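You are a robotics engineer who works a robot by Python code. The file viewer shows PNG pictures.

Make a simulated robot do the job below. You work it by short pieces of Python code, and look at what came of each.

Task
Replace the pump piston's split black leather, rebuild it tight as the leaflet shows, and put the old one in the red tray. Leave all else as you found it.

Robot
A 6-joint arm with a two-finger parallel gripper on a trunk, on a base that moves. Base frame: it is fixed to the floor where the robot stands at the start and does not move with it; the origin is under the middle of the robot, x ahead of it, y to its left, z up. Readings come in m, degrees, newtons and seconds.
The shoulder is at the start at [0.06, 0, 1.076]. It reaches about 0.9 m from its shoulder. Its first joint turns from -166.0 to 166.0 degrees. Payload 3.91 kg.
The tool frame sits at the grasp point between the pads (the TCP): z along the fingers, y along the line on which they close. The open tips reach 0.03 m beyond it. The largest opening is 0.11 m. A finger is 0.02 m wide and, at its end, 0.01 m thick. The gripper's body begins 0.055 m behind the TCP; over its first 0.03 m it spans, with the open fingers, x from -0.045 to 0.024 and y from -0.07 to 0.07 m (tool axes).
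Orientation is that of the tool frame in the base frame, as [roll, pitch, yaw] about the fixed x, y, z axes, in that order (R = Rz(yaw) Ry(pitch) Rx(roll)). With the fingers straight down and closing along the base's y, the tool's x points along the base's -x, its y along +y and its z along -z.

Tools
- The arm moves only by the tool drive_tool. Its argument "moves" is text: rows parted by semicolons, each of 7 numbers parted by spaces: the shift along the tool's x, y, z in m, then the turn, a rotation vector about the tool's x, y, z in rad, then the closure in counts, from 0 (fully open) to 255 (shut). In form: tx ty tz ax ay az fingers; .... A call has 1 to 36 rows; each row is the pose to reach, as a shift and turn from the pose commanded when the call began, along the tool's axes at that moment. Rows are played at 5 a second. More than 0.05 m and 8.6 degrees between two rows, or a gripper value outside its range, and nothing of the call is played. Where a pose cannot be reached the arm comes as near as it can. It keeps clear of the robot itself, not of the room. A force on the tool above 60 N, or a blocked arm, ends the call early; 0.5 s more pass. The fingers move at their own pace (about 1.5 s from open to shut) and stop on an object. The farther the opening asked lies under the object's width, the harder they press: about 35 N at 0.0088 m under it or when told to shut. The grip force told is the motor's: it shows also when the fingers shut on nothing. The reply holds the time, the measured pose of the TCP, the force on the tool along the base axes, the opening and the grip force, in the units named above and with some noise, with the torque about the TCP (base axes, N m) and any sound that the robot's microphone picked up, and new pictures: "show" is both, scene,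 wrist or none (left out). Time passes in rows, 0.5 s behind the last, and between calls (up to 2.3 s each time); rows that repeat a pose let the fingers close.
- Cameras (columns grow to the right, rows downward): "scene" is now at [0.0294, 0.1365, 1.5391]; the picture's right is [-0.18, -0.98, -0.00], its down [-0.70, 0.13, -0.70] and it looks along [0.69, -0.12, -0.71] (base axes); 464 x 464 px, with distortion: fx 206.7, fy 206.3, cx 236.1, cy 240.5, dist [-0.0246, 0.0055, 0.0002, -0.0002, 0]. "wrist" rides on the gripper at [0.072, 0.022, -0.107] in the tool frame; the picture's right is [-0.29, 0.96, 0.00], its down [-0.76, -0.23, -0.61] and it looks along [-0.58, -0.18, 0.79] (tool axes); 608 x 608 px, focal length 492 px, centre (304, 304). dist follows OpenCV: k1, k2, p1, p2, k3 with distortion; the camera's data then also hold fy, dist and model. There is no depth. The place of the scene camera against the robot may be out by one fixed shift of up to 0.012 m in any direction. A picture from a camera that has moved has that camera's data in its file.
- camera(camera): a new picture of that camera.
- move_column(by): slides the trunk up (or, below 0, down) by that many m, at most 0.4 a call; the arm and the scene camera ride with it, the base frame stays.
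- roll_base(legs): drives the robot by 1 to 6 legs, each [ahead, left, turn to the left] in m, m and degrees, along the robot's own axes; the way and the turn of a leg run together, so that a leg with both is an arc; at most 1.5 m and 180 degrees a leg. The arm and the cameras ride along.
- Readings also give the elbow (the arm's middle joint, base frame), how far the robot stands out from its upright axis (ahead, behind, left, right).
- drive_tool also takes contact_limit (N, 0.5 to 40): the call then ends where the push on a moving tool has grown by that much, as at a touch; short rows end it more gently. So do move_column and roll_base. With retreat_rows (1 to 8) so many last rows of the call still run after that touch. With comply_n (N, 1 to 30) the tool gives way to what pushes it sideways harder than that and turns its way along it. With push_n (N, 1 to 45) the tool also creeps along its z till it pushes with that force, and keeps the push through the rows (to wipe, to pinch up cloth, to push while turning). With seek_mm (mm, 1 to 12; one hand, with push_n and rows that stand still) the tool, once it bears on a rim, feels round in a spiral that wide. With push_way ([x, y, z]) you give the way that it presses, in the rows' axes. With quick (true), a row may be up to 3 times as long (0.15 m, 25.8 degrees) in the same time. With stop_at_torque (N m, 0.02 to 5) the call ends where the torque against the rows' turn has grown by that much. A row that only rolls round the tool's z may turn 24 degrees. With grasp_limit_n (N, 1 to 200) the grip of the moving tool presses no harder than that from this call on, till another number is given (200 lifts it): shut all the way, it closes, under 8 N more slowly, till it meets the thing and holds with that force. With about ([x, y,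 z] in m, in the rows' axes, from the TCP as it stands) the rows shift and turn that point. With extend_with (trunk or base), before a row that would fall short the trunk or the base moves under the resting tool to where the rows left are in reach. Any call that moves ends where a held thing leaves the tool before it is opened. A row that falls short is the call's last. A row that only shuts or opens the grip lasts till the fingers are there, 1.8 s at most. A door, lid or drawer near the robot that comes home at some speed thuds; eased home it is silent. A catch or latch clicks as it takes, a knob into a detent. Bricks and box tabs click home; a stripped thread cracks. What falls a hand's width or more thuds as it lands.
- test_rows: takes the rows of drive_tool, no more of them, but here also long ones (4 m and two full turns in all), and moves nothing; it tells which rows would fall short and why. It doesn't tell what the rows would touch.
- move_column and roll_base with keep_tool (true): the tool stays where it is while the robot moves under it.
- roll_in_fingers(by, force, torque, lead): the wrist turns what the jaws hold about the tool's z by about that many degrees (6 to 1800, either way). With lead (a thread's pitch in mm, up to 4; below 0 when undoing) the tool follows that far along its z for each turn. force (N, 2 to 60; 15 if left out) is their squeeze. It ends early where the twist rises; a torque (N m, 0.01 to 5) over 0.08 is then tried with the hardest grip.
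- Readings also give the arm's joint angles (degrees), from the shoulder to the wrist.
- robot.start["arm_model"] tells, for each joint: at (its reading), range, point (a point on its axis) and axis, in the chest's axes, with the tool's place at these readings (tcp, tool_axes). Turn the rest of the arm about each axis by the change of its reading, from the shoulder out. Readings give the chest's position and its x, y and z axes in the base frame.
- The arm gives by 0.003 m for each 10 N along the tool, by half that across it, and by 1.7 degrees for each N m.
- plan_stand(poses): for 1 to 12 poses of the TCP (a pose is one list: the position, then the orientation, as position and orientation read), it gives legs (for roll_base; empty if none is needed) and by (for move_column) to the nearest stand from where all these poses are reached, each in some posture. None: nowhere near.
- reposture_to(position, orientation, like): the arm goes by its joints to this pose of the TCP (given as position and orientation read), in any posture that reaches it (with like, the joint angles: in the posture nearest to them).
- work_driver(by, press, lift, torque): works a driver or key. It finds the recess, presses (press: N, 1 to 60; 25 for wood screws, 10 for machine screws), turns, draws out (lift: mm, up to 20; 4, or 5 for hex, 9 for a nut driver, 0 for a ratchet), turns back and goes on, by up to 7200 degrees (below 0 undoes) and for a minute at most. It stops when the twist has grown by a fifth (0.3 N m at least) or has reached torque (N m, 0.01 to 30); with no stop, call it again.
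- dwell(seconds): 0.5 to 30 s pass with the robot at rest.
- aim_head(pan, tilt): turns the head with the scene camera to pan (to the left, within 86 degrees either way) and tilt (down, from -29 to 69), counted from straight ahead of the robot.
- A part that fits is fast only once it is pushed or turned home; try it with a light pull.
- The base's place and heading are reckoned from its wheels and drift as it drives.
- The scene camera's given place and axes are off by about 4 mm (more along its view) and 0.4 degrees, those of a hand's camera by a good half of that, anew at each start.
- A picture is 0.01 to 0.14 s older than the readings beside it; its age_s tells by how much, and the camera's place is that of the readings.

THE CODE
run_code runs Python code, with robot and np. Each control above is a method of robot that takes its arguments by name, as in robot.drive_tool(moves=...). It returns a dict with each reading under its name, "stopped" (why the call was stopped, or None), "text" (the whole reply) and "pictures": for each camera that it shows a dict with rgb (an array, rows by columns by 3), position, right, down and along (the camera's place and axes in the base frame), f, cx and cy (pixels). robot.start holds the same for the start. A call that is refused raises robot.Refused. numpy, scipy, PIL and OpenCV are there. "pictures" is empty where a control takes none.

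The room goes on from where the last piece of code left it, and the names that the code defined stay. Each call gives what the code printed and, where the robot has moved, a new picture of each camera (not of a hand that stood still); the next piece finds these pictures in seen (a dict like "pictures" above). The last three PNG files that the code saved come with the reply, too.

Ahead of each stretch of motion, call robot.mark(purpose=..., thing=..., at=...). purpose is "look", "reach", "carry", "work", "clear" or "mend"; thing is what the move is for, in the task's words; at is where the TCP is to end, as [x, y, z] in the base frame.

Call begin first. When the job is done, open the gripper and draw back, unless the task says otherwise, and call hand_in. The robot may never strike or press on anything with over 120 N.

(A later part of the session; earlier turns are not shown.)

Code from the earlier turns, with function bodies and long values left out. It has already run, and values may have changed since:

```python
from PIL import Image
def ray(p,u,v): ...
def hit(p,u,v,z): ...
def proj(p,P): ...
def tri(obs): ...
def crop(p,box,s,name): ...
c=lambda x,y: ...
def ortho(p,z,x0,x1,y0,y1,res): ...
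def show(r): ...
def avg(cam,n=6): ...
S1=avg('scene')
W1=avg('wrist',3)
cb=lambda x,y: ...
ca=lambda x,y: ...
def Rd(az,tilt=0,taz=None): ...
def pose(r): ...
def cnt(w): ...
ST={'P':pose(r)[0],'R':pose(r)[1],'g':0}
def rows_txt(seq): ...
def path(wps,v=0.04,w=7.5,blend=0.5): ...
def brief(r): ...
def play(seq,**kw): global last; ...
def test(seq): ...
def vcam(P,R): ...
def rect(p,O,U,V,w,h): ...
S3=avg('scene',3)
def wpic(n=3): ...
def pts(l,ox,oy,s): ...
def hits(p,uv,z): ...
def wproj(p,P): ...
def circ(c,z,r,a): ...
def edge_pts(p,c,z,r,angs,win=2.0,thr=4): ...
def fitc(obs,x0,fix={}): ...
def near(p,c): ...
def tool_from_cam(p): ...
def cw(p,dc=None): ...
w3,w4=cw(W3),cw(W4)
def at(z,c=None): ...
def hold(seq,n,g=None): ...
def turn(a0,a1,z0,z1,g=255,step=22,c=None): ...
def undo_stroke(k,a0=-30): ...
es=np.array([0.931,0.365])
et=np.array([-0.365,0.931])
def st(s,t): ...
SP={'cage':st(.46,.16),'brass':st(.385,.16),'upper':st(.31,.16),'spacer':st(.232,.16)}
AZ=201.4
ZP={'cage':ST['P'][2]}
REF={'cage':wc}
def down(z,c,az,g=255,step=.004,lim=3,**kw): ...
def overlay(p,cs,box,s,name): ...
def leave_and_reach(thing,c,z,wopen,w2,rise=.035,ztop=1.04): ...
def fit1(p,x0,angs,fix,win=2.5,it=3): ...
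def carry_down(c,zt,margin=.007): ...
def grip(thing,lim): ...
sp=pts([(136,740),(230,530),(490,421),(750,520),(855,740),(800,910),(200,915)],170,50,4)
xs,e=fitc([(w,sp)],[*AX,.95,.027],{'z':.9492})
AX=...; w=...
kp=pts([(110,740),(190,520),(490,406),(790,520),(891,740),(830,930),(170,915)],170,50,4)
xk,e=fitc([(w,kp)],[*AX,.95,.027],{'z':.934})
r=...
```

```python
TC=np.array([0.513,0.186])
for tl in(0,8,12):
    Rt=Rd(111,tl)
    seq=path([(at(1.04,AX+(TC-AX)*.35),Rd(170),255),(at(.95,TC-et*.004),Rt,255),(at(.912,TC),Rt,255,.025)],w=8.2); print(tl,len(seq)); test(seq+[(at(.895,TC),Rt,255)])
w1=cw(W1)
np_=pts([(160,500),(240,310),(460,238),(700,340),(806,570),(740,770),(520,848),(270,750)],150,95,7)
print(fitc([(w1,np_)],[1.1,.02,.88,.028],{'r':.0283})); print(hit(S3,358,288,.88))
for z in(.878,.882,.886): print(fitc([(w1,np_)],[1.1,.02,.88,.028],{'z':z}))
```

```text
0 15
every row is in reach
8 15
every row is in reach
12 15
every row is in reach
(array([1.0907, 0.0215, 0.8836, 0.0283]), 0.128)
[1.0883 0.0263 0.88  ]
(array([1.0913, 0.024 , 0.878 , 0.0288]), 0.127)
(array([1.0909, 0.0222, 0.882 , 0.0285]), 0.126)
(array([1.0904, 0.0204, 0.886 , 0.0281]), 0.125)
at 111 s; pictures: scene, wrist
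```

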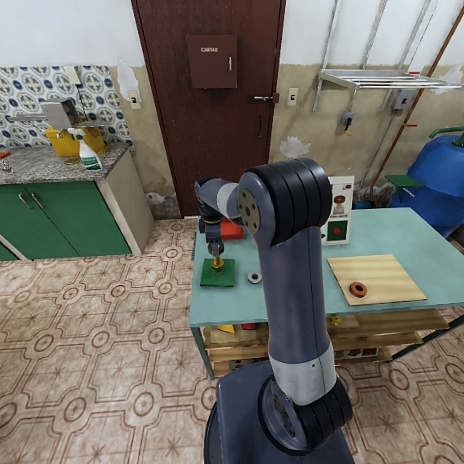

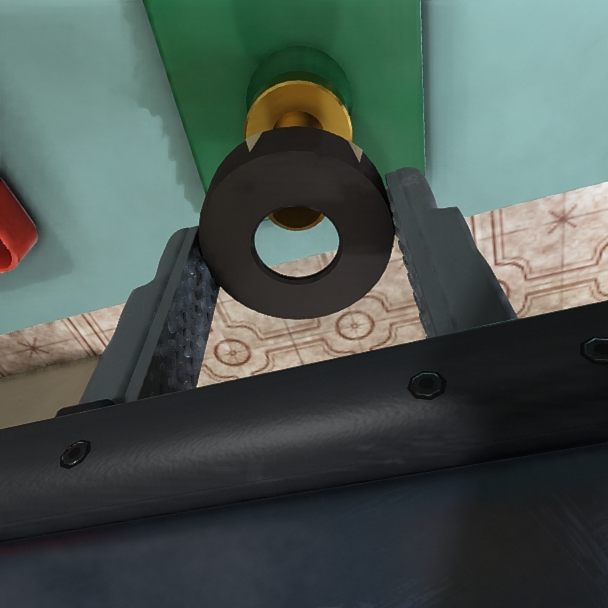

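```python
Rt=Rd(111,4)
robot.mark(purpose='carry',thing='split black leather',at=at(.9,TC).tolist())
r=play(path([(at(1.04,AX+(TC-AX)*.35),Rd(170),255),(at(.955,TC-et*.004),Rt,255),(at(.912,TC),Rt,255,.025)],w=8.2))
if not r['stopped'] and abs(r['ft_force'][2])<2.5:
    r=play([(at(z,TC),Rt,255) for z in np.arange(.909,.890,-.003)],contact_limit=3,show='wrist')
```

```text
{'stopped': None, 'time_s': 114.9, 'position': [0.5116, 0.1848, 0.9135], 'orientation': [-180.0, 3.9, -68.8], 'ft_force': [0.1, -0.7, -0.3], 'wrist_torque': [0.0, -0.03, 0.03], 'width': 0.0571, 'gripper_force': 13.3, 'joint angles': [-5.3, 78.9, 0.0, 15.6, -0.7, 81.6, 11.6], "joints allow a turn about the tool's z of": [160.0, -180.0]}
(resynced)
{'stopped': "stopped in row 7: the force on the tool changed by as much as was asked; the commanded pose now lies on the row's line, as far along as the tool got", 'time_s': 116.7, 'position': [0.5121, 0.1861, 0.8987], 'orientation': [-180.0, 3.9, -68.8], 'ft_force': [0.6, -0.3, 0.1], 'wrist_torque': [-0.02, 0.01, -0.01], 'width': 0.0571, 'gripper_force': 12.5, 'joint angles': [-5.3, 80.4, 0.0, 14.8, -0.7, 80.8, 11.5], "joints allow a turn about the tool's z of": [160.0, -180.0], 'stopped in row 7': "the force on the tool changed by as much as was asked; the commanded pose now lies on the row's line, as far along as the tool got"}
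at 117 s; pictures: scene, wrist
```

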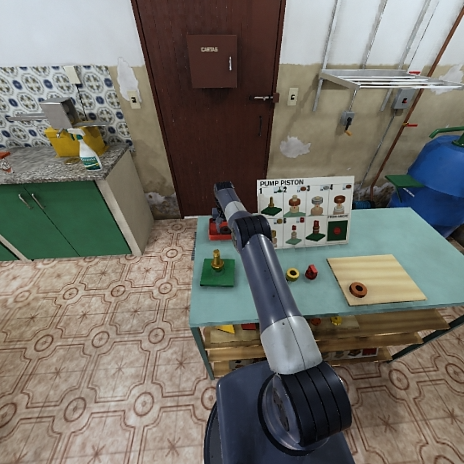

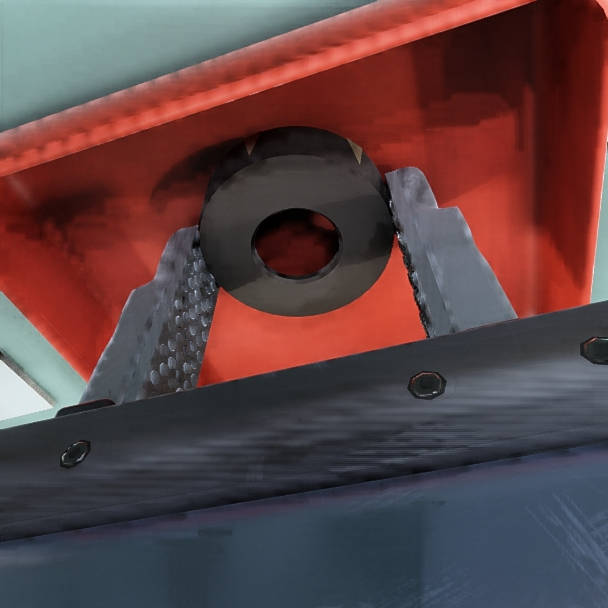

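```python
ST['P']=at((cw(seen['wrist'])['P'][2]+r['position'][2])/2-.0005,TC); ST['R']=Rt
NL=np.array([1.091,0.022]); g=cnt(.072)
robot.mark(purpose='reach',thing='new leather',at=at(.92,NL).tolist())
first=[(ST['P'].copy(),Rt,g)]; ST['g']=g
seq=first+path([(at(.955,TC-et*.003),Rt,g,.025),(at(1.045,st(.165,.26)),Rd(118),g),(at(1.02,st(.32,.15)),Rd(148),cnt(.08)),(at(.955,NL-es*.015),Rd(AZ),cnt(.08)),(at(.922,NL),Rd(AZ),cnt(.08),.025)],w=8.2)
r=play(hold(seq,1),show='wrist'); w=cw(r['pictures']['wrist']); print(w['P']); Wn=w
crop(w,(170,60,430,320),4,'a.png')
```

```text
{'stopped': None, 'time_s': 122.8, 'position': [1.0898, 0.0255, 0.923], 'orientation': [179.8, 0.2, 21.4], 'ft_force': [0.4, -0.2, 0.5], 'wrist_torque': [0.01, 0.0, 0.01], 'width': 0.0798, 'gripper_force': 0.1, 'joint angles': [52.6, 43.5, 0.0, 84.6, 0.0, 51.9, -136.6], "joints allow a turn about the tool's z of": [310.0, -30.0]}
[1.0896 0.0232 0.9233]
at 123 s; pictures: scene, wrist, a.png
```

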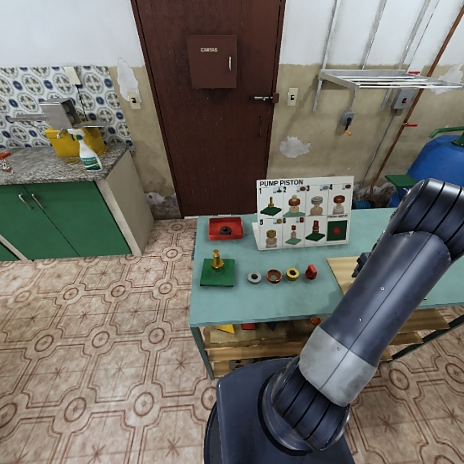

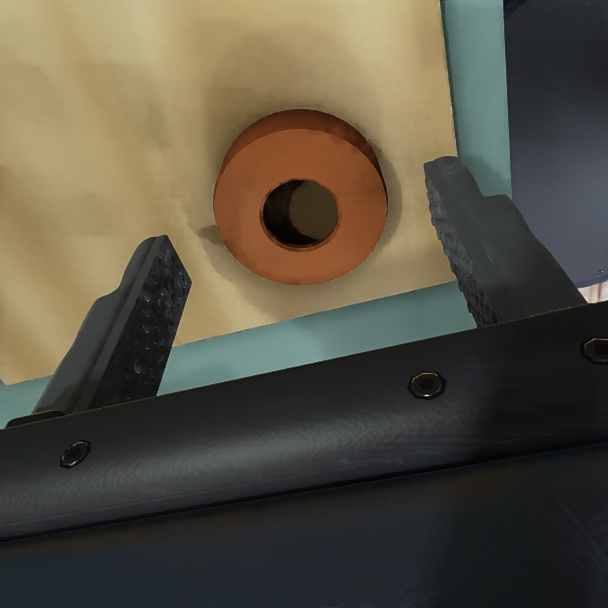

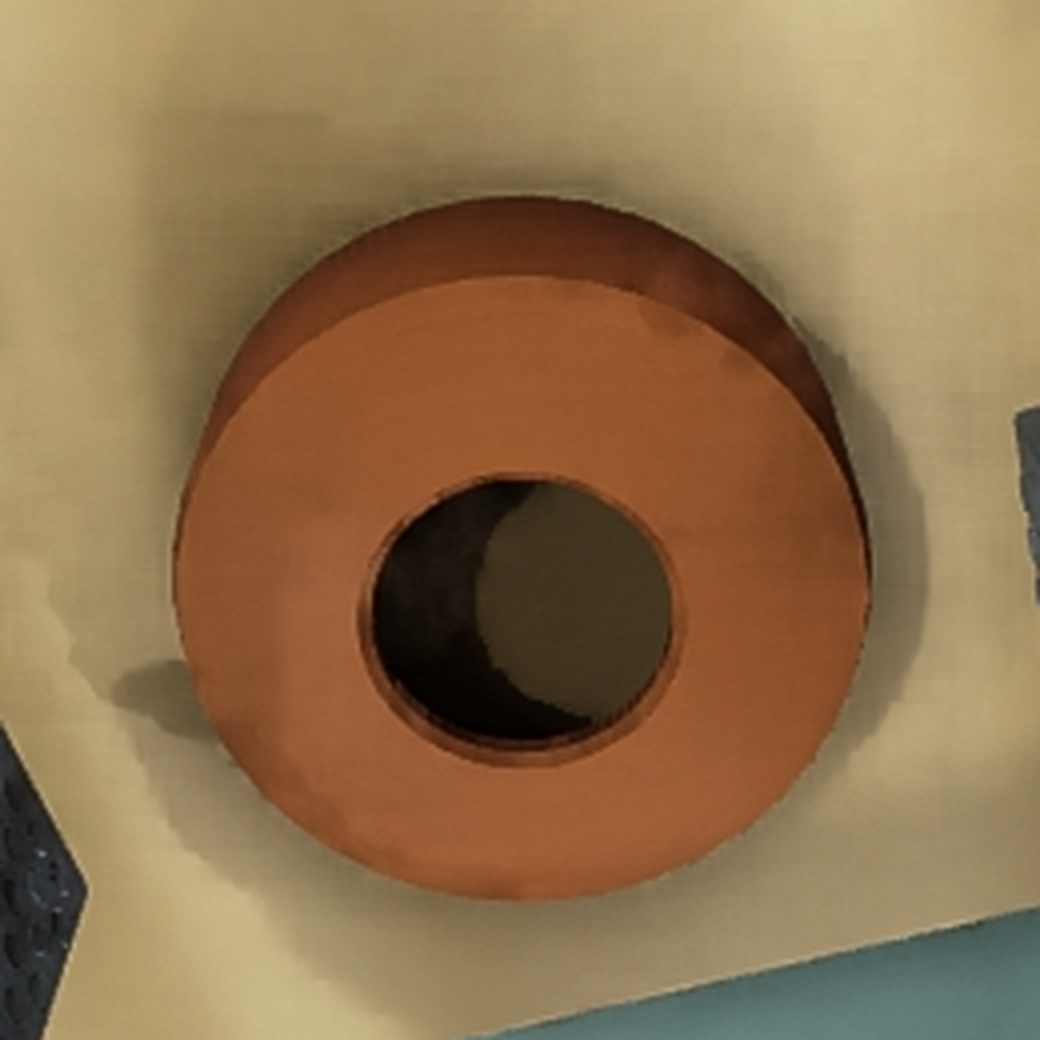

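```python
n2=pts([(176,580),(260,372),(520,273),(780,385),(868,600),(790,790),(520,901),(260,790)],170,60,4)
print('two views',fitc([(w1,np_),(w,n2)],[1.09,.02,.88,.028]))
xn,e=fitc([(w,n2)],[1.09,.02,.88,.028],{'r':.028}); xn,e=fit1(w,xn,np.arange(0,360,5),{'r':.028},win=1.5); print(xn,e,w['R'].T@(xn[:3]-w['P']))
b=REF['black_up']; xk,e=fitc([(b,[(199,235),(297,151),(394,235),(297,319),(225,292),(368,292)])],[*AX,1.02,.028],{'r':.028}); xk,e=fit1(b,xk,np.arange(0,360,5),{'r':.028},win=2);print(xk,e,b['R'].T@(xk[:3]-b['P']))
print('bottom',fitc([(w,pts([(520,195)],170,60,4))],xn-[0,0,.018,0],{'x':xn[0],'y':xn[1],'r':.029}))
```

```text
two views (array([1.09  , 0.0221, 0.8841, 0.0284]), 0.52)
[1.0898 0.0226 0.8852 0.028 ] 0.062 [0.0002 0.0006 0.038 ]
[ 0.5628 -0.0513  1.022   0.028 ] 0.048 [ 0.0014 -0.0001  0.0174]
bottom (array([1.0898, 0.0226, 0.8689, 0.029 ]), 0.0)
at 123 s; pictures: none, as the robot has not moved
```

```python
NL2=ST['P'][:2]+(xn[:2]-w['P'][:2]); zg=ST['P'][2]-.0222
robot.mark(purpose='reach',thing='new leather',at=at(zg,NL2).tolist())
r=play(hold(hold(path([(at(zg,NL2),Rd(AZ),cnt(.07))],v=.015),1),1,255),grasp_limit_n=18,show='wrist')
if .054<r['width']<.061:
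    AX=np.array([0.5625,-0.0497])
    def carry_to_stem(thing,zh,zend):
        P0=ST['P'].copy(); u=AX-P0[:2]; L=np.linalg.norm(u); u/=L
        robot.mark(purpose='carry',thing=thing,at=at(zend).tolist())
        seq=path([(P0+[0,0,.045],Rd(AZ),255,.025),(at(zh+.012,AX-u*min(.085,L*.6)),Rd(AZ),255),(at(zh+.008),Rd(AZ),255,.03),(at(zh),Rd(AZ),255,.012)])
        r=play(hold(seq,1),show='wrist'); w=cw(r['pictures']['wrist']); crop(w,(170,60,430,330),4,'a.png'); print(w['P']); return w
    w=carry_to_stem('new leather',1.036,.95)
```

```text
{'stopped': None, 'time_s': 124.9, 'position': [1.09, 0.0225, 0.9006], 'orientation': [179.7, 0.3, 21.4], 'ft_force': [0.0, -0.4, 0.9], 'mean force': [-0.1, 0.04, 0.55], 'wrist_torque': [0.03, -0.03, 0.02], 'width': 0.0572, 'gripper_force': 16.1, 'joint angles': [52.7, 45.9, 0.0, 85.2, 0.1, 49.2, -136.8], "joints allow a turn about the tool's z of": [310.0, -30.0]}
{'stopped': None, 'time_s': 129.8, 'position': [0.5621, -0.049, 1.0382], 'orientation': [179.7, 0.3, 21.4], 'ft_force': [-0.3, -1.2, -0.5], 'wrist_torque': [0.0, 0.0, -0.03], 'width': 0.0571, 'gripper_force': 16.3, 'joint angles': [-14.9, 34.1, 0.0, 77.1, 0.3, 68.9, -69.3], "joints allow a turn about the tool's z of": [240.0, -100.0]}
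[ 0.564  -0.0499  1.0382]
at 130 s; pictures: scene, wrist, a.png
```

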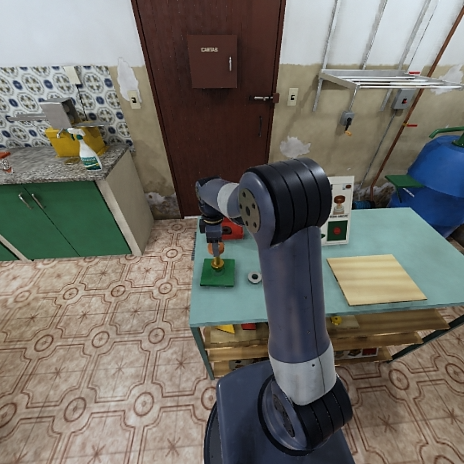

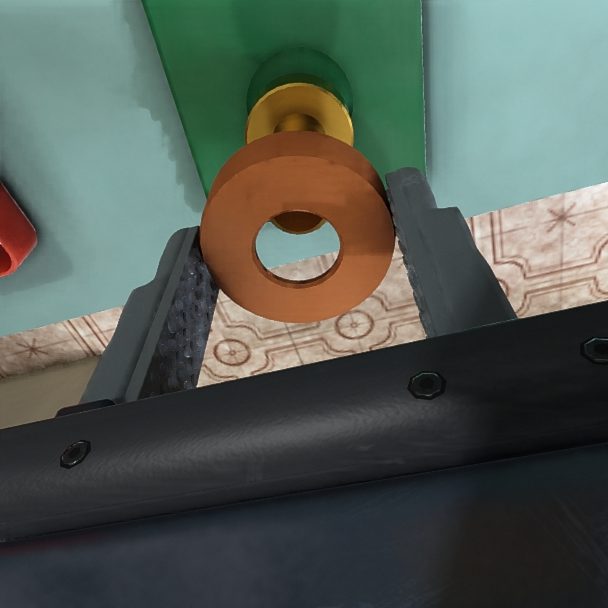

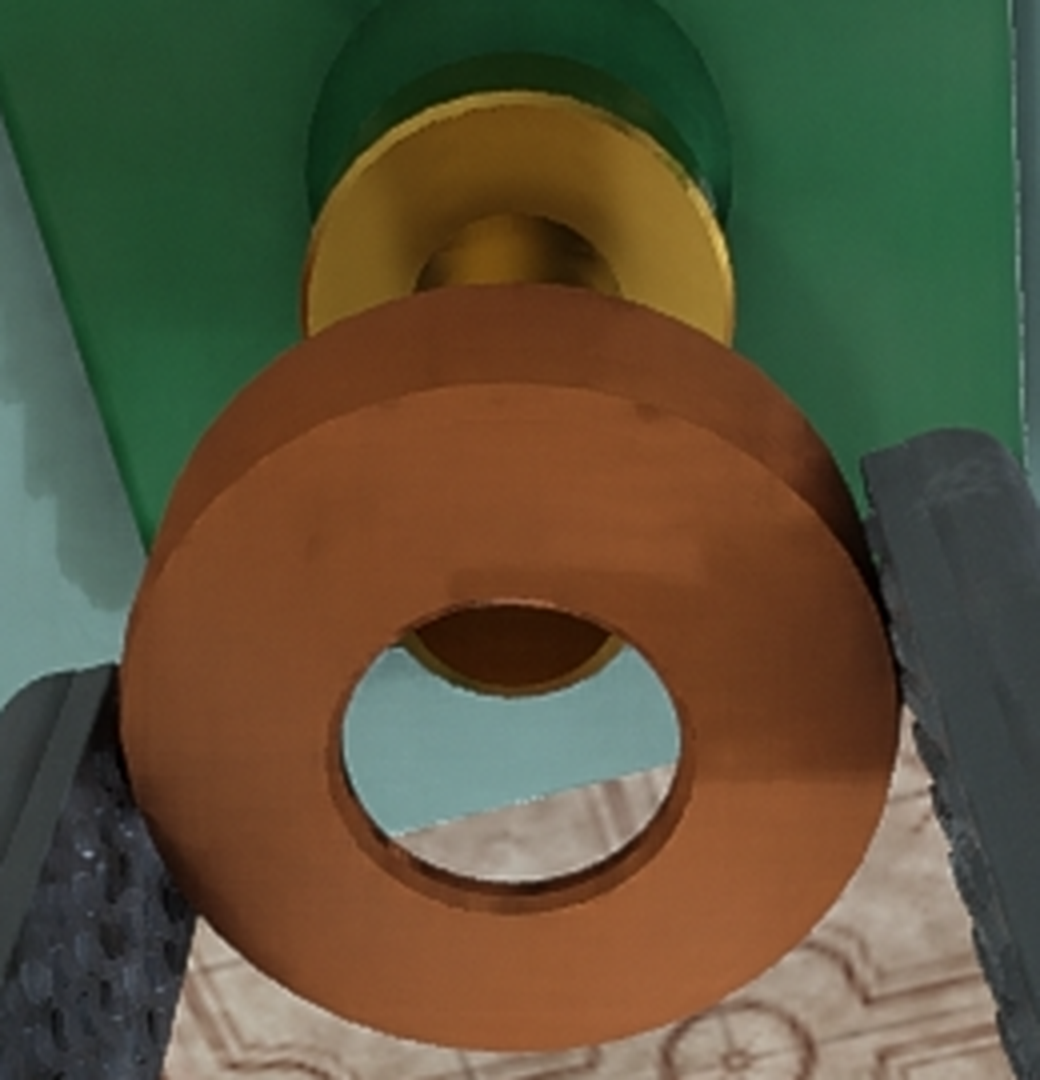

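```python
r=down(.943,AX,AZ,step=.005,lim=6)
```

```text
(resynced)
{'stopped': "stopped in row 19: the force on the tool changed by as much as was asked; the commanded pose now lies on the row's line, as far along as the tool got", 'time_s': 134.3, 'position': [0.5622, -0.0486, 0.9495], 'orientation': [179.8, 0.2, 21.4], 'ft_force': [0.0, 0.0, -0.9], 'wrist_torque': [0.0, -0.01, 0.01], 'width': 0.0571, 'gripper_force': 16.0, 'joint angles': [-14.9, 41.7, 0.0, 82.1, 0.3, 56.3, -69.4], "joints allow a turn about the tool's z of": [240.0, -100.0], 'stopped in row 19': "the force on the tool changed by as much as was asked; the commanded pose now lies on the row's line, as far along as the tool got"}
touch at [ 0.5625 -0.0497  0.9493]
at 134 s; pictures: scene, wrist
```

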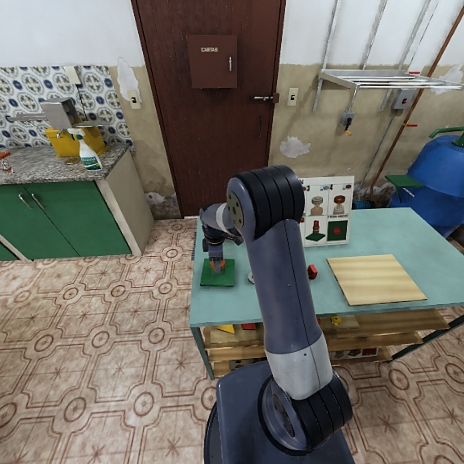

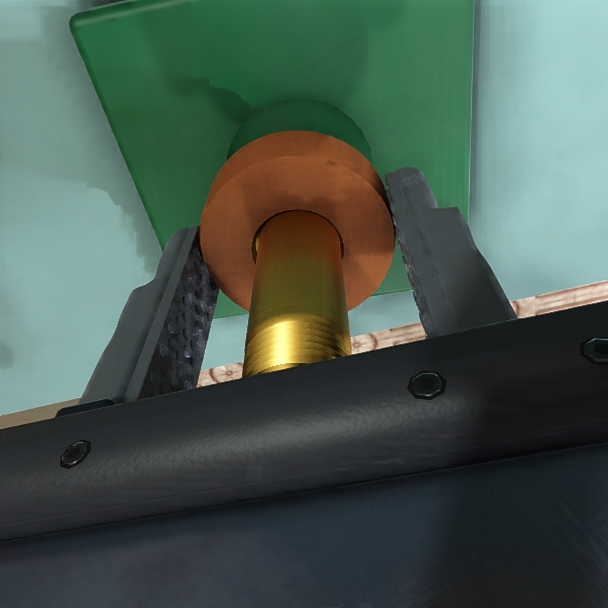

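```python
def leave_to_part(thing,key,wopen,w2,rise=.035):
    P0=ST['P'].copy(); g=cnt(wopen); c=SP[key]; z=ZP[key]-.0005; u=(c-P0[:2]); L=np.linalg.norm(u); u/=L
    robot.mark(purpose='reach',thing=thing,at=at(z,c).tolist())
    first=[(P0,ST['R'],g)]; ST['g']=g
    seq=first+path([(P0+[0,0,rise],Rd(AZ),g,.025),(at(P0[2]+rise+.003,P0[:2]+u*.065),Rd(AZ),cnt(w2)),(at(z+.06,c-u*.005),Rd(AZ),cnt(w2)),(at(z,c),Rd(AZ),cnt(w2),.02)])
    r=play(hold(seq,1),show='wrist'); w=cw(r['pictures']['wrist']); print(w['P'],REF[key]['P'])
    Image.fromarray(np.hstack([Image.fromarray(q['rgb']).crop((170,90,430,370)).resize((780,840),Image.LANCZOS) for q in(REF[key],w)])).save('a.png'); return w
w=leave_to_part('spacer of the pump piston','spacer',.074,.070)
```

```text
{'stopped': None, 'time_s': 137.6, 'position': [0.7058, -0.0331, 0.8933], 'orientation': [179.9, 0.1, 21.4], 'ft_force': [-0.4, 0.2, 0.1], 'wrist_torque': [0.0, 0.01, 0.0], 'width': 0.0712, 'gripper_force': 0.1, 'joint angles': [1.5, 40.6, 0.0, 98.1, 0.3, 41.5, -85.8], "joints allow a turn about the tool's z of": [250.0, -80.0]}
[ 0.7067 -0.0342  0.8933] [ 0.7055 -0.0339  0.8934]
at 138 s; pictures: scene, wrist, a.png
```

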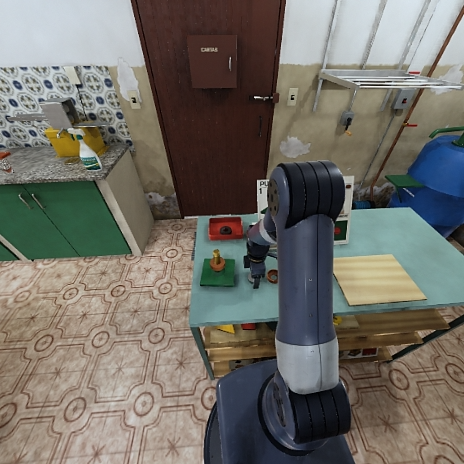

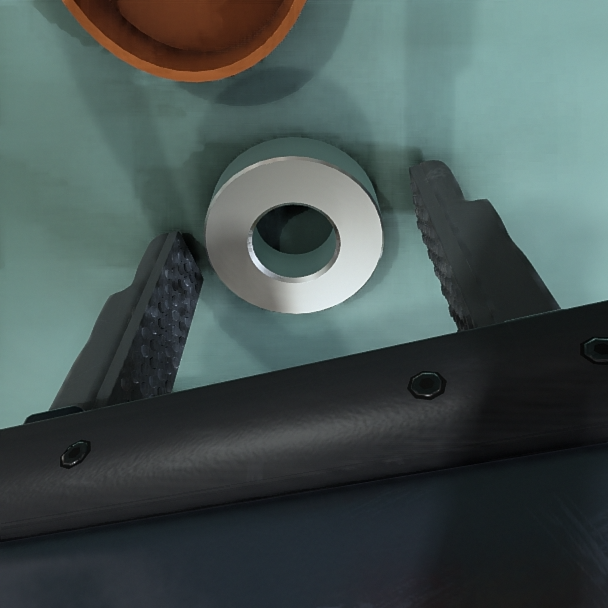

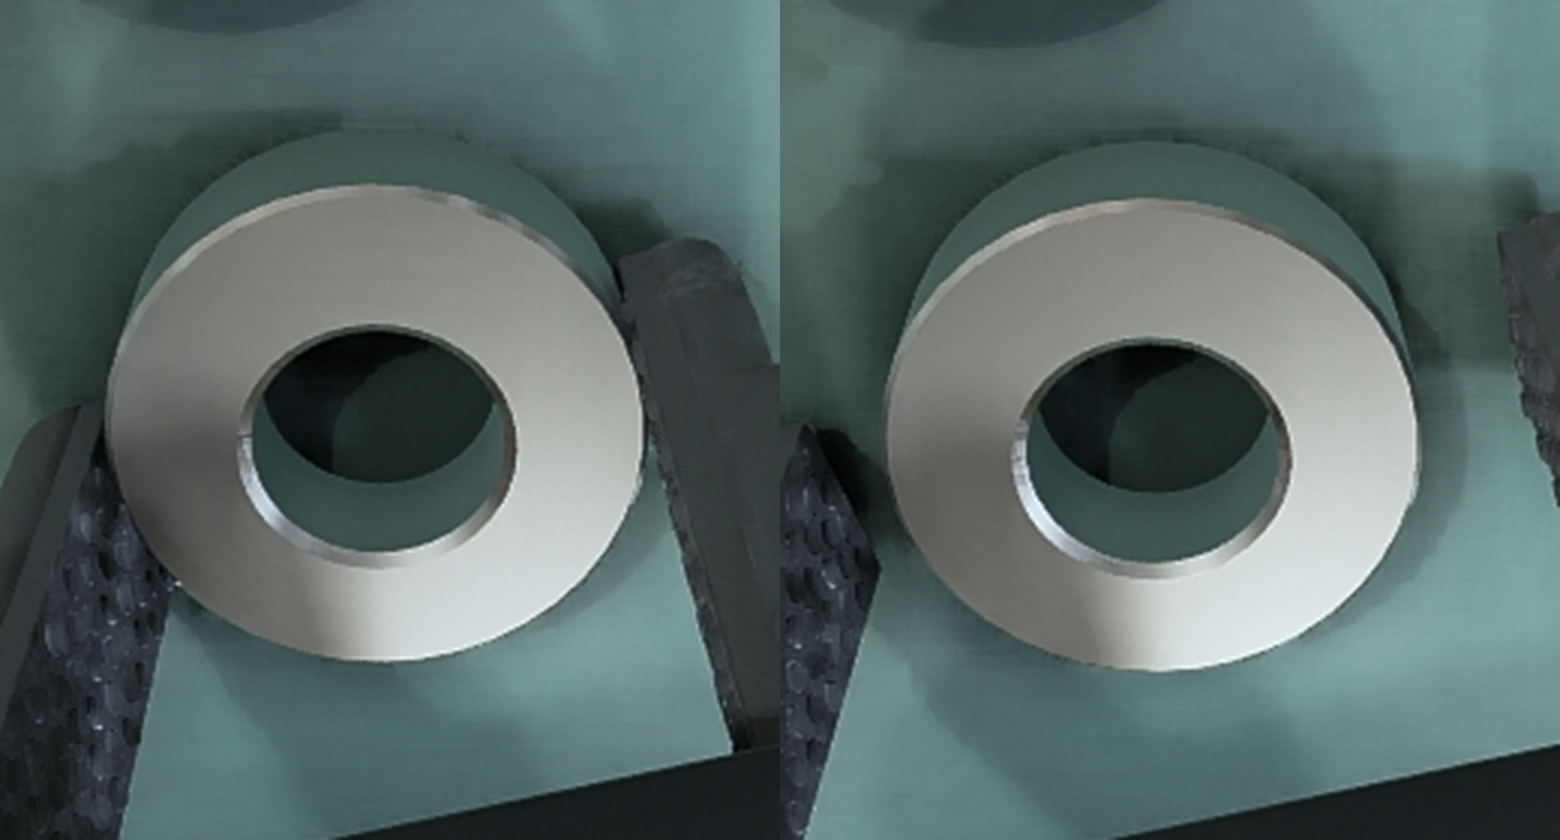

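```python
r=grip('spacer of the pump piston',30)
if .050<r['width']<.0555:
    w=carry_to_stem('spacer of the pump piston',1.034,.967)
    Image.fromarray(np.hstack([Image.fromarray(q['rgb']).crop((170,40,430,330)).resize((780,870),Image.LANCZOS) for q in(REF['spacer_up'],w)])).save('a.png')
```

```text
{'stopped': None, 'time_s': 138.7, 'position': [0.7056, -0.0327, 0.8937], 'orientation': [180.0, -0.1, 21.5], 'ft_force': [-0.3, 0.3, 0.8], 'mean force': [-0.14, 0.19, 0.07], 'wrist_torque': [-0.04, -0.01, -0.02], 'width': 0.0519, 'gripper_force': 27.2, 'joint angles': [1.4, 40.5, 0.0, 98.1, 0.0, 41.4, -85.5], "joints allow a turn about the tool's z of": [250.0, -80.0]}
{'stopped': None, 'time_s': 141.2, 'position': [0.5634, -0.0499, 1.0341], 'orientation': [-179.9, -0.1, 21.5], 'ft_force': [0.7, 0.2, -1.1], 'wrist_torque': [0.0, -0.03, 0.02], 'width': 0.0519, 'gripper_force': 27.3, 'joint angles': [-15.1, 34.2, 0.0, 77.7, 0.0, 68.1, -69.0], "joints allow a turn about the tool's z of": [240.0, -100.0]}
[ 0.5628 -0.051   1.0348]
at 141 s; pictures: scene, wrist, a.png
```

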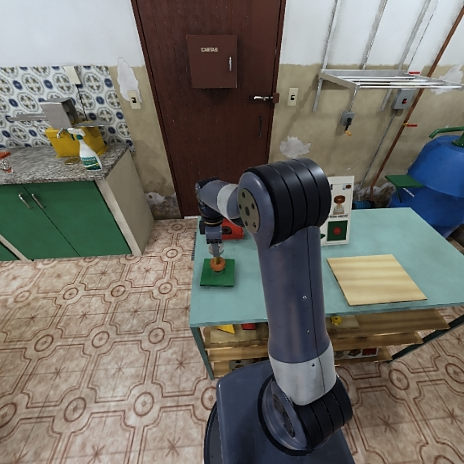

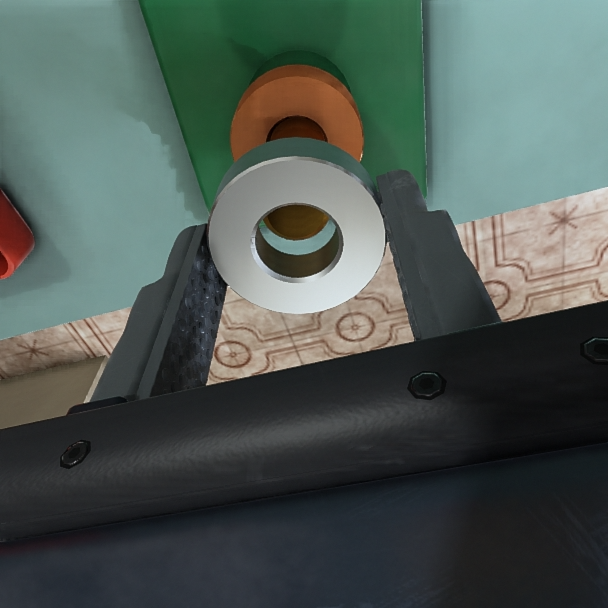

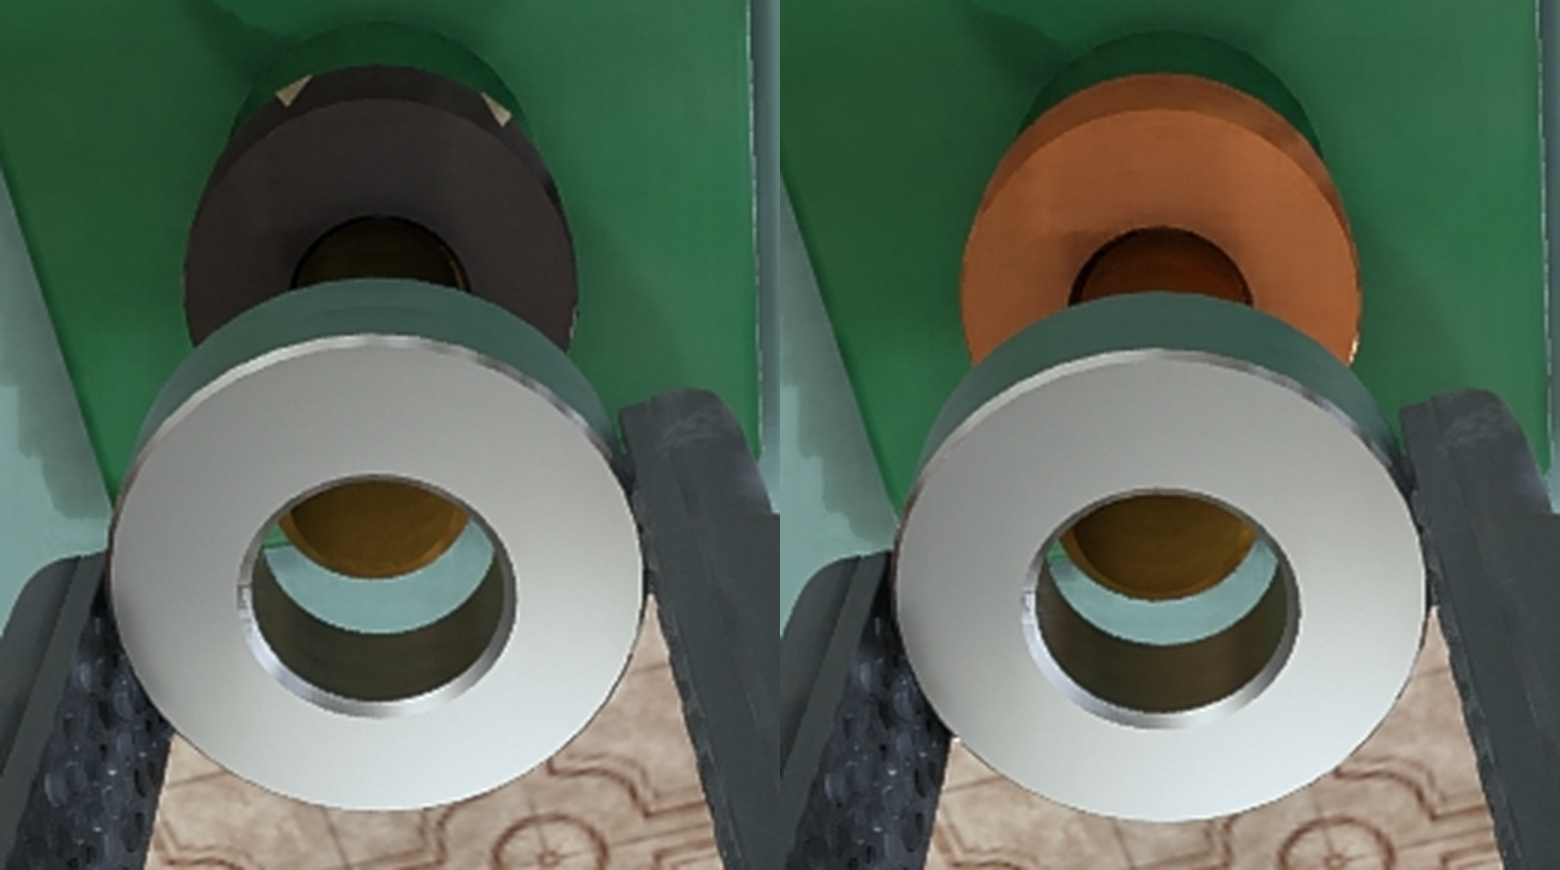

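```python
r=down(.961,AX,AZ,step=.005,lim=6)
if r['stopped'] and abs(ST['P'][2]-.9675)<.002:
    w=leave_to_part('upper leather of the pump piston','upper',.070,.075)
```

```text
(resynced)
{'stopped': "stopped in row 7: the force on the tool changed by as much as was asked; the commanded pose now lies on the row's line, as far along as the tool got", 'time_s': 143.1, 'position': [0.5605, -0.0492, 1.008], 'orientation': [179.9, 0.1, 21.4], 'ft_force': [-2.3, -1.0, -1.1], 'wrist_torque': [-0.01, 0.13, 0.0], 'width': 0.0519, 'gripper_force': 27.3, 'joint angles': [-15.0, 36.3, 0.0, 79.3, 0.2, 64.3, -69.2], "joints allow a turn about the tool's z of": [240.0, -100.0], 'stopped in row 7': "the force on the tool changed by as much as was asked; the commanded pose now lies on the row's line, as far along as the tool got"}
touch at [ 0.5625 -0.0497  1.0079]
at 143 s; pictures: scene, wrist
```

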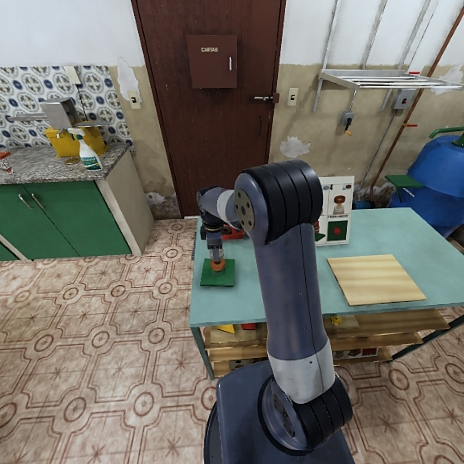

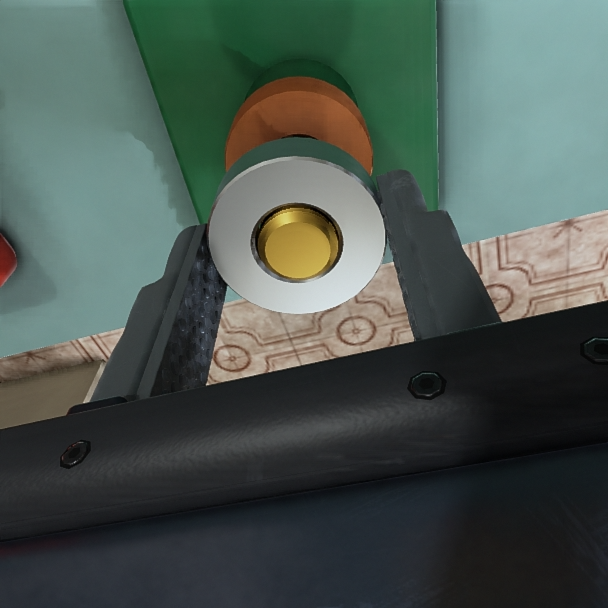

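```python
c2=AX-es*.001
r=down(.961,c2,AZ,step=.005,lim=8)
if r['stopped'] and abs(ST['P'][2]-.9675)<.002:
    w=leave_to_part('upper leather of the pump piston','upper',.070,.075)
```

```text
(resynced)
{'stopped': "stopped in row 10: the force on the tool changed by as much as was asked; the commanded pose now lies on the row's line, as far along as the tool got", 'time_s': 145.8, 'position': [0.5611, -0.0499, 0.9675], 'orientation': [-180.0, -0.1, 21.4], 'ft_force': [-0.3, 1.4, -0.7], 'wrist_torque': [0.0, 0.02, -0.01], 'width': 0.0519, 'gripper_force': 27.8, 'joint angles': [-15.1, 39.8, 0.0, 81.6, 0.0, 58.6, -68.9], "joints allow a turn about the tool's z of": [240.0, -100.0], 'stopped in row 10': "the force on the tool changed by as much as was asked; the commanded pose now lies on the row's line, as far along as the tool got"}
touch at [ 0.5616 -0.0501  0.9676]
{'stopped': None, 'time_s': 149.8, 'position': [0.7781, -0.0026, 0.8974], 'orientation': [-180.0, -0.2, 21.5], 'ft_force': [0.5, 0.3, 0.1], 'wrist_torque': [0.01, 0.03, 0.05], 'width': 0.0751, 'gripper_force': 0.0, 'joint angles': [12.2, 40.5, 0.0, 97.5, -0.1, 42.0, -96.3], "joints allow a turn about the tool's z of": [270.0, -70.0]}
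[ 0.779  -0.0052  0.8962] [ 0.7775 -0.0046  0.8957]
at 150 s; pictures: scene, wrist, a.png
```

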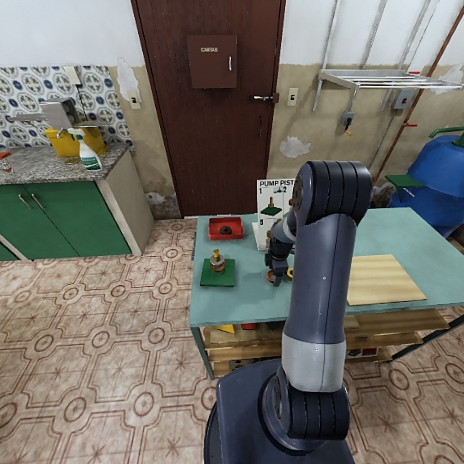

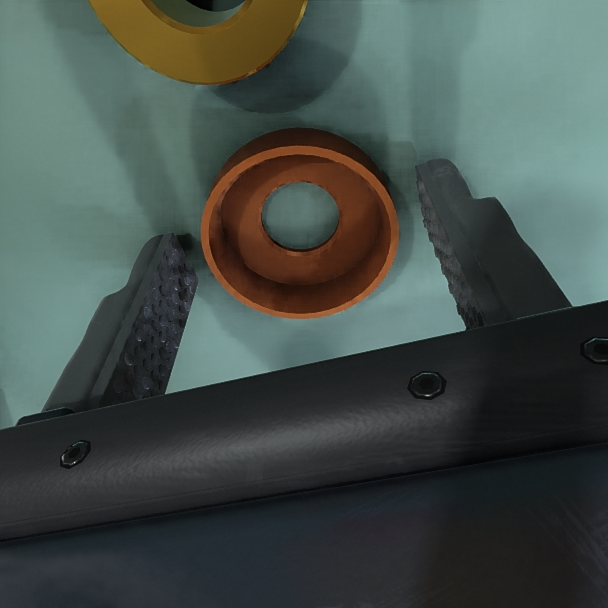

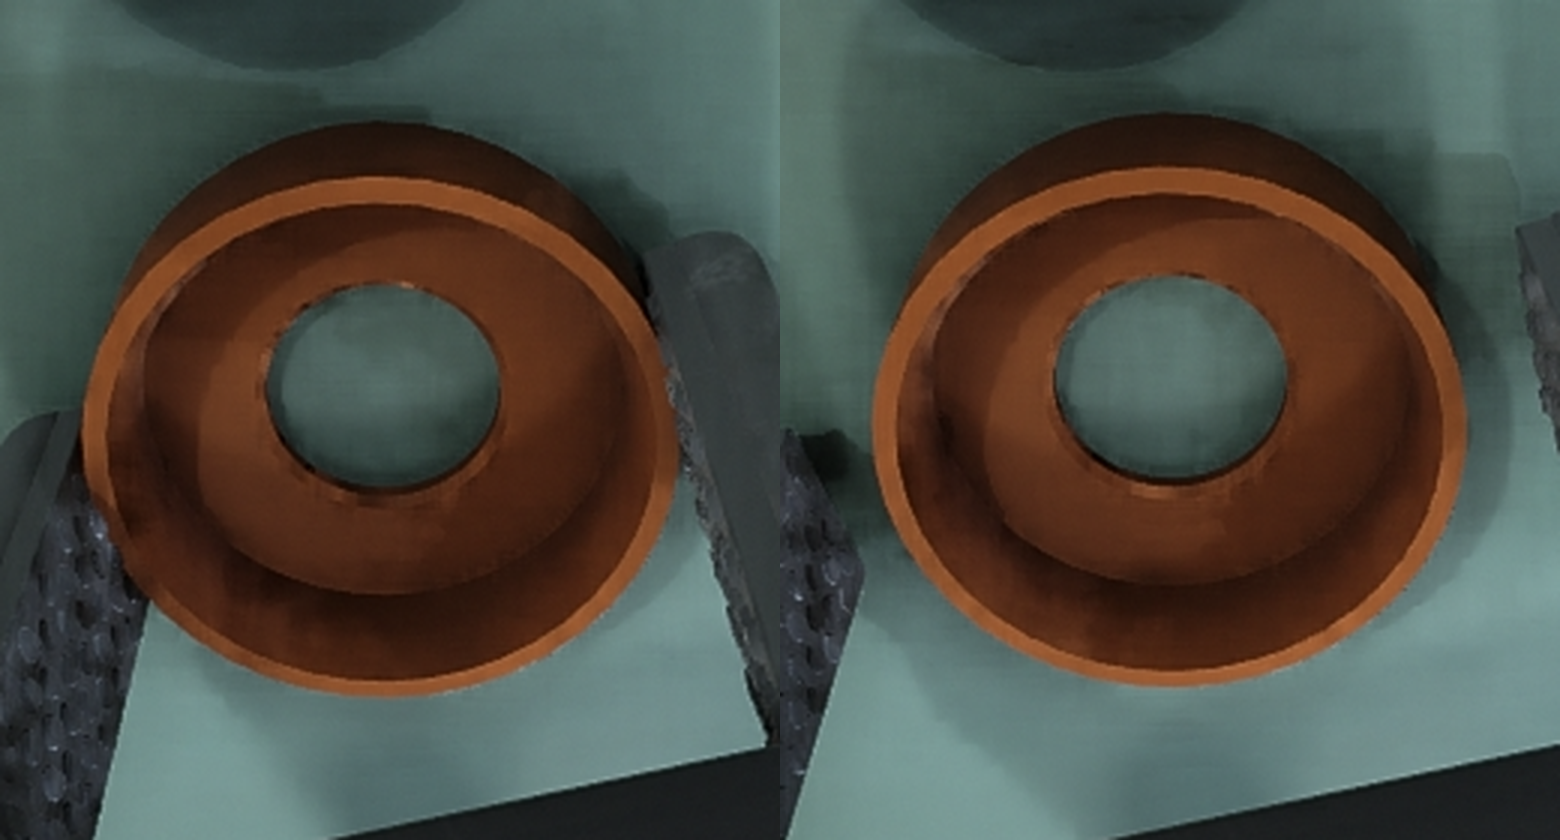

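```python
r=grip('upper leather of the pump piston',20)
if .054<r['width']<.061:
    AX=np.array([0.5615,-0.0497])
    w=carry_to_stem('upper leather of the pump piston',1.035,.985)
    Image.fromarray(np.hstack([Image.fromarray(q['rgb']).crop((170,40,430,330)).resize((780,870),Image.LANCZOS) for q in(REF['upper_up'],w)])).save('a.png')
```

```text
{'stopped': None, 'time_s': 151.4, 'position': [0.779, -0.0018, 0.8958], 'orientation': [179.9, -0.1, 21.5], 'ft_force': [-0.5, 1.1, 1.4], 'mean force': [-0.14, -0.04, 0.8], 'wrist_torque': [0.03, 0.0, -0.04], 'width': 0.0567, 'gripper_force': 20.7, 'joint angles': [12.2, 40.6, 0.0, 97.2, -0.2, 42.3, -96.2], "joints allow a turn about the tool's z of": [270.0, -70.0]}
{'stopped': None, 'time_s': 154.6, 'position': [0.5621, -0.048, 1.0345], 'orientation': [179.9, 0.1, 21.5], 'ft_force': [-0.5, -0.7, 0.3], 'wrist_torque': [-0.04, 0.0, 0.04], 'width': 0.0567, 'gripper_force': 20.6, 'joint angles': [-14.9, 34.4, 0.0, 77.3, 0.2, 68.3, -69.3], "joints allow a turn about the tool's z of": [240.0, -100.0]}
[ 0.5622 -0.0495  1.0338]
at 155 s; pictures: scene, wrist, a.png
```

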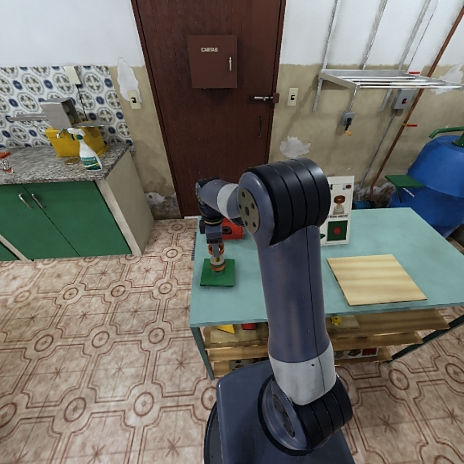

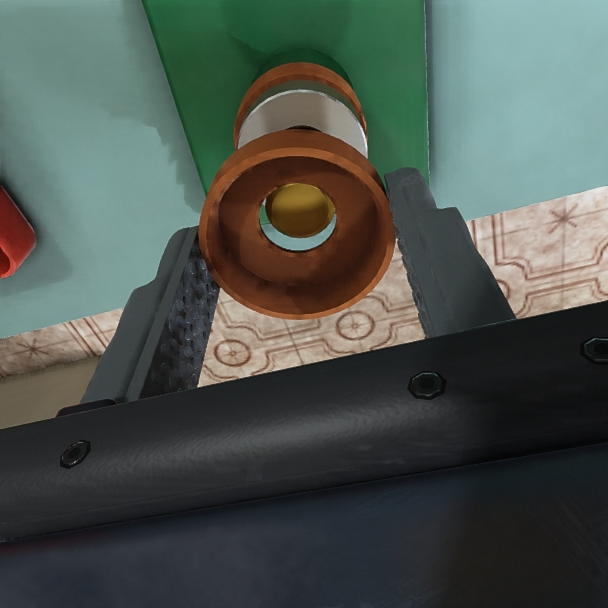

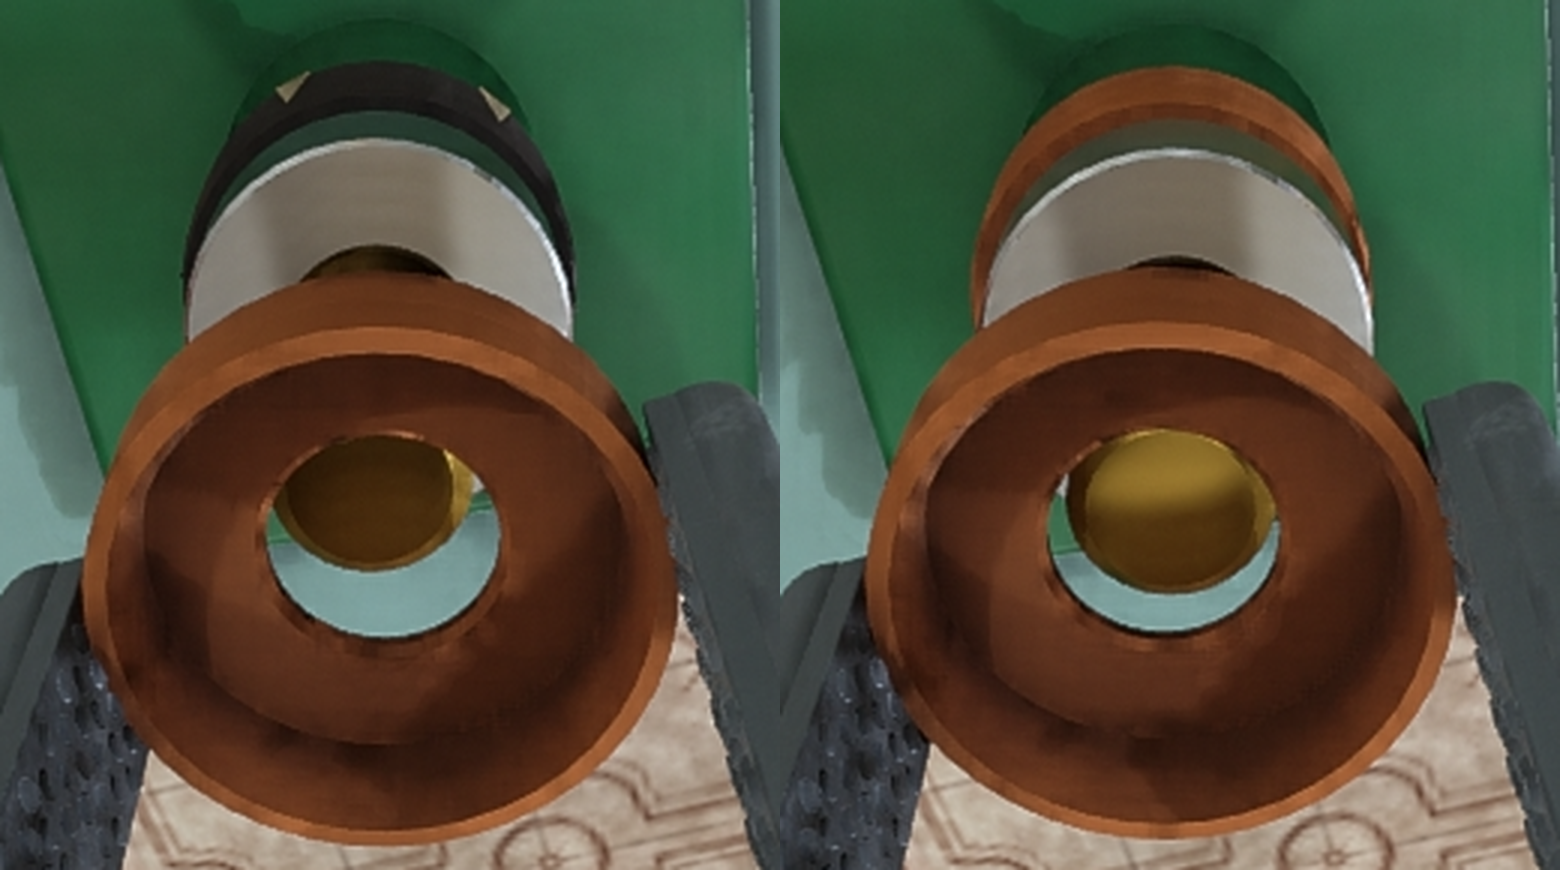

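```python
d_=hits(w,[(299.5,210.2)],.992)[0]-hits(w,[(297.5,216.5)],w['P'][2]-.0335)[0]; print(d_)
c2=AX+np.clip(d_[:2],-.0015,.0015)*.8
r=down(.979,c2,AZ,step=.005,lim=6)
if r['stopped'] and abs(ST['P'][2]-.985)<.002:
    w=leave_to_part('brass ring of the pump piston','brass',.074,.066)
```

```text
[-0.0019 -0.0008 -0.0083]
(resynced)
{'stopped': "stopped in row 7: the force on the tool changed by as much as was asked; the commanded pose now lies on the row's line, as far along as the tool got", 'time_s': 156.4, 'position': [0.56, -0.0494, 1.012], 'orientation': [179.9, 0.0, 21.5], 'ft_force': [1.8, 0.6, -0.5], 'wrist_torque': [0.01, -0.05, -0.04], 'width': 0.0567, 'gripper_force': 20.2, 'joint angles': [-15.2, 36.1, 0.0, 78.9, 0.1, 65.1, -68.9], "joints allow a turn about the tool's z of": [240.0, -100.0], 'stopped in row 7': "the force on the tool changed by as much as was asked; the commanded pose now lies on the row's line, as far along as the tool got"}
touch at [ 0.5603 -0.0503  1.0127]
at 156 s; pictures: scene, wrist
```

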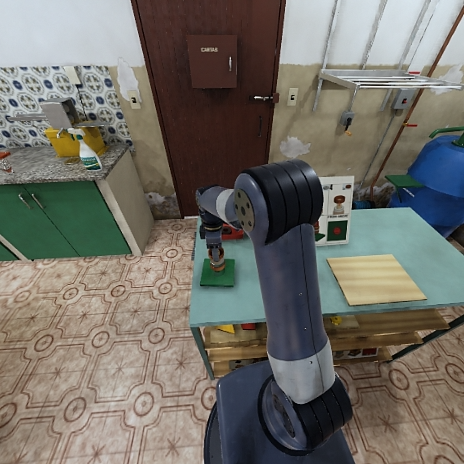

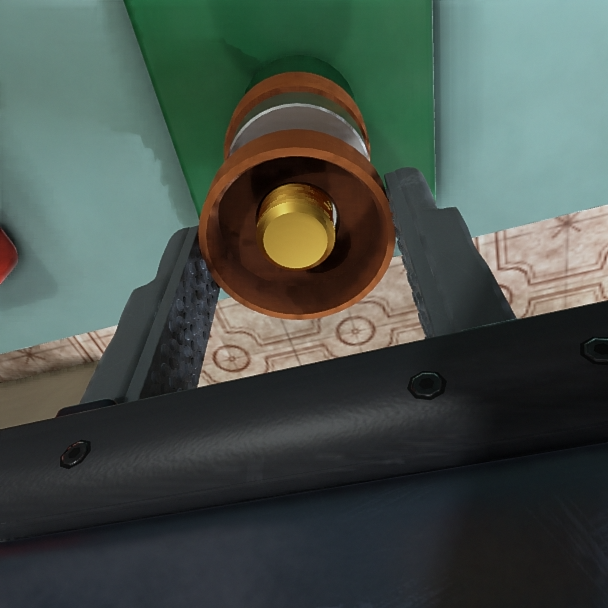

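```python
c2=c2+es*.0011+et*.0002
r=down(.979,c2,AZ,step=.005,lim=8)
if r['stopped'] and abs(ST['P'][2]-.985)<.002:
    w=leave_to_part('brass ring of the pump piston','brass',.074,.066)
```

```text
(resynced)
{'stopped': "stopped in row 7: the force on the tool changed by as much as was asked; the commanded pose now lies on the row's line, as far along as the tool got", 'time_s': 158.5, 'position': [0.5615, -0.0506, 0.986], 'orientation': [179.9, 0.1, 21.5], 'ft_force': [-0.5, 1.0, 1.7], 'wrist_torque': [0.01, 0.01, 0.01], 'width': 0.0567, 'gripper_force': 20.8, 'joint angles': [-15.0, 38.2, 0.0, 80.4, 0.2, 61.3, -69.2], "joints allow a turn about the tool's z of": [240.0, -100.0], 'stopped in row 7': "the force on the tool changed by as much as was asked; the commanded pose now lies on the row's line, as far along as the tool got"}
touch at [ 0.5613 -0.0497  0.9862]
{'stopped': None, 'time_s': 162.8, 'position': [0.8483, 0.0247, 0.9066], 'orientation': [179.9, 0.0, 21.5], 'ft_force': [-0.5, 0.3, 0.6], 'wrist_torque': [0.0, -0.02, 0.01], 'width': 0.0667, 'gripper_force': 0.0, 'joint angles': [22.2, 40.8, 0.0, 94.2, 0.0, 45.1, -106.4], "joints allow a turn about the tool's z of": [280.0, -60.0]}
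[0.8484 0.0252 0.9067] [0.8476 0.023  0.9068]
at 163 s; pictures: scene, wrist, a.png
```

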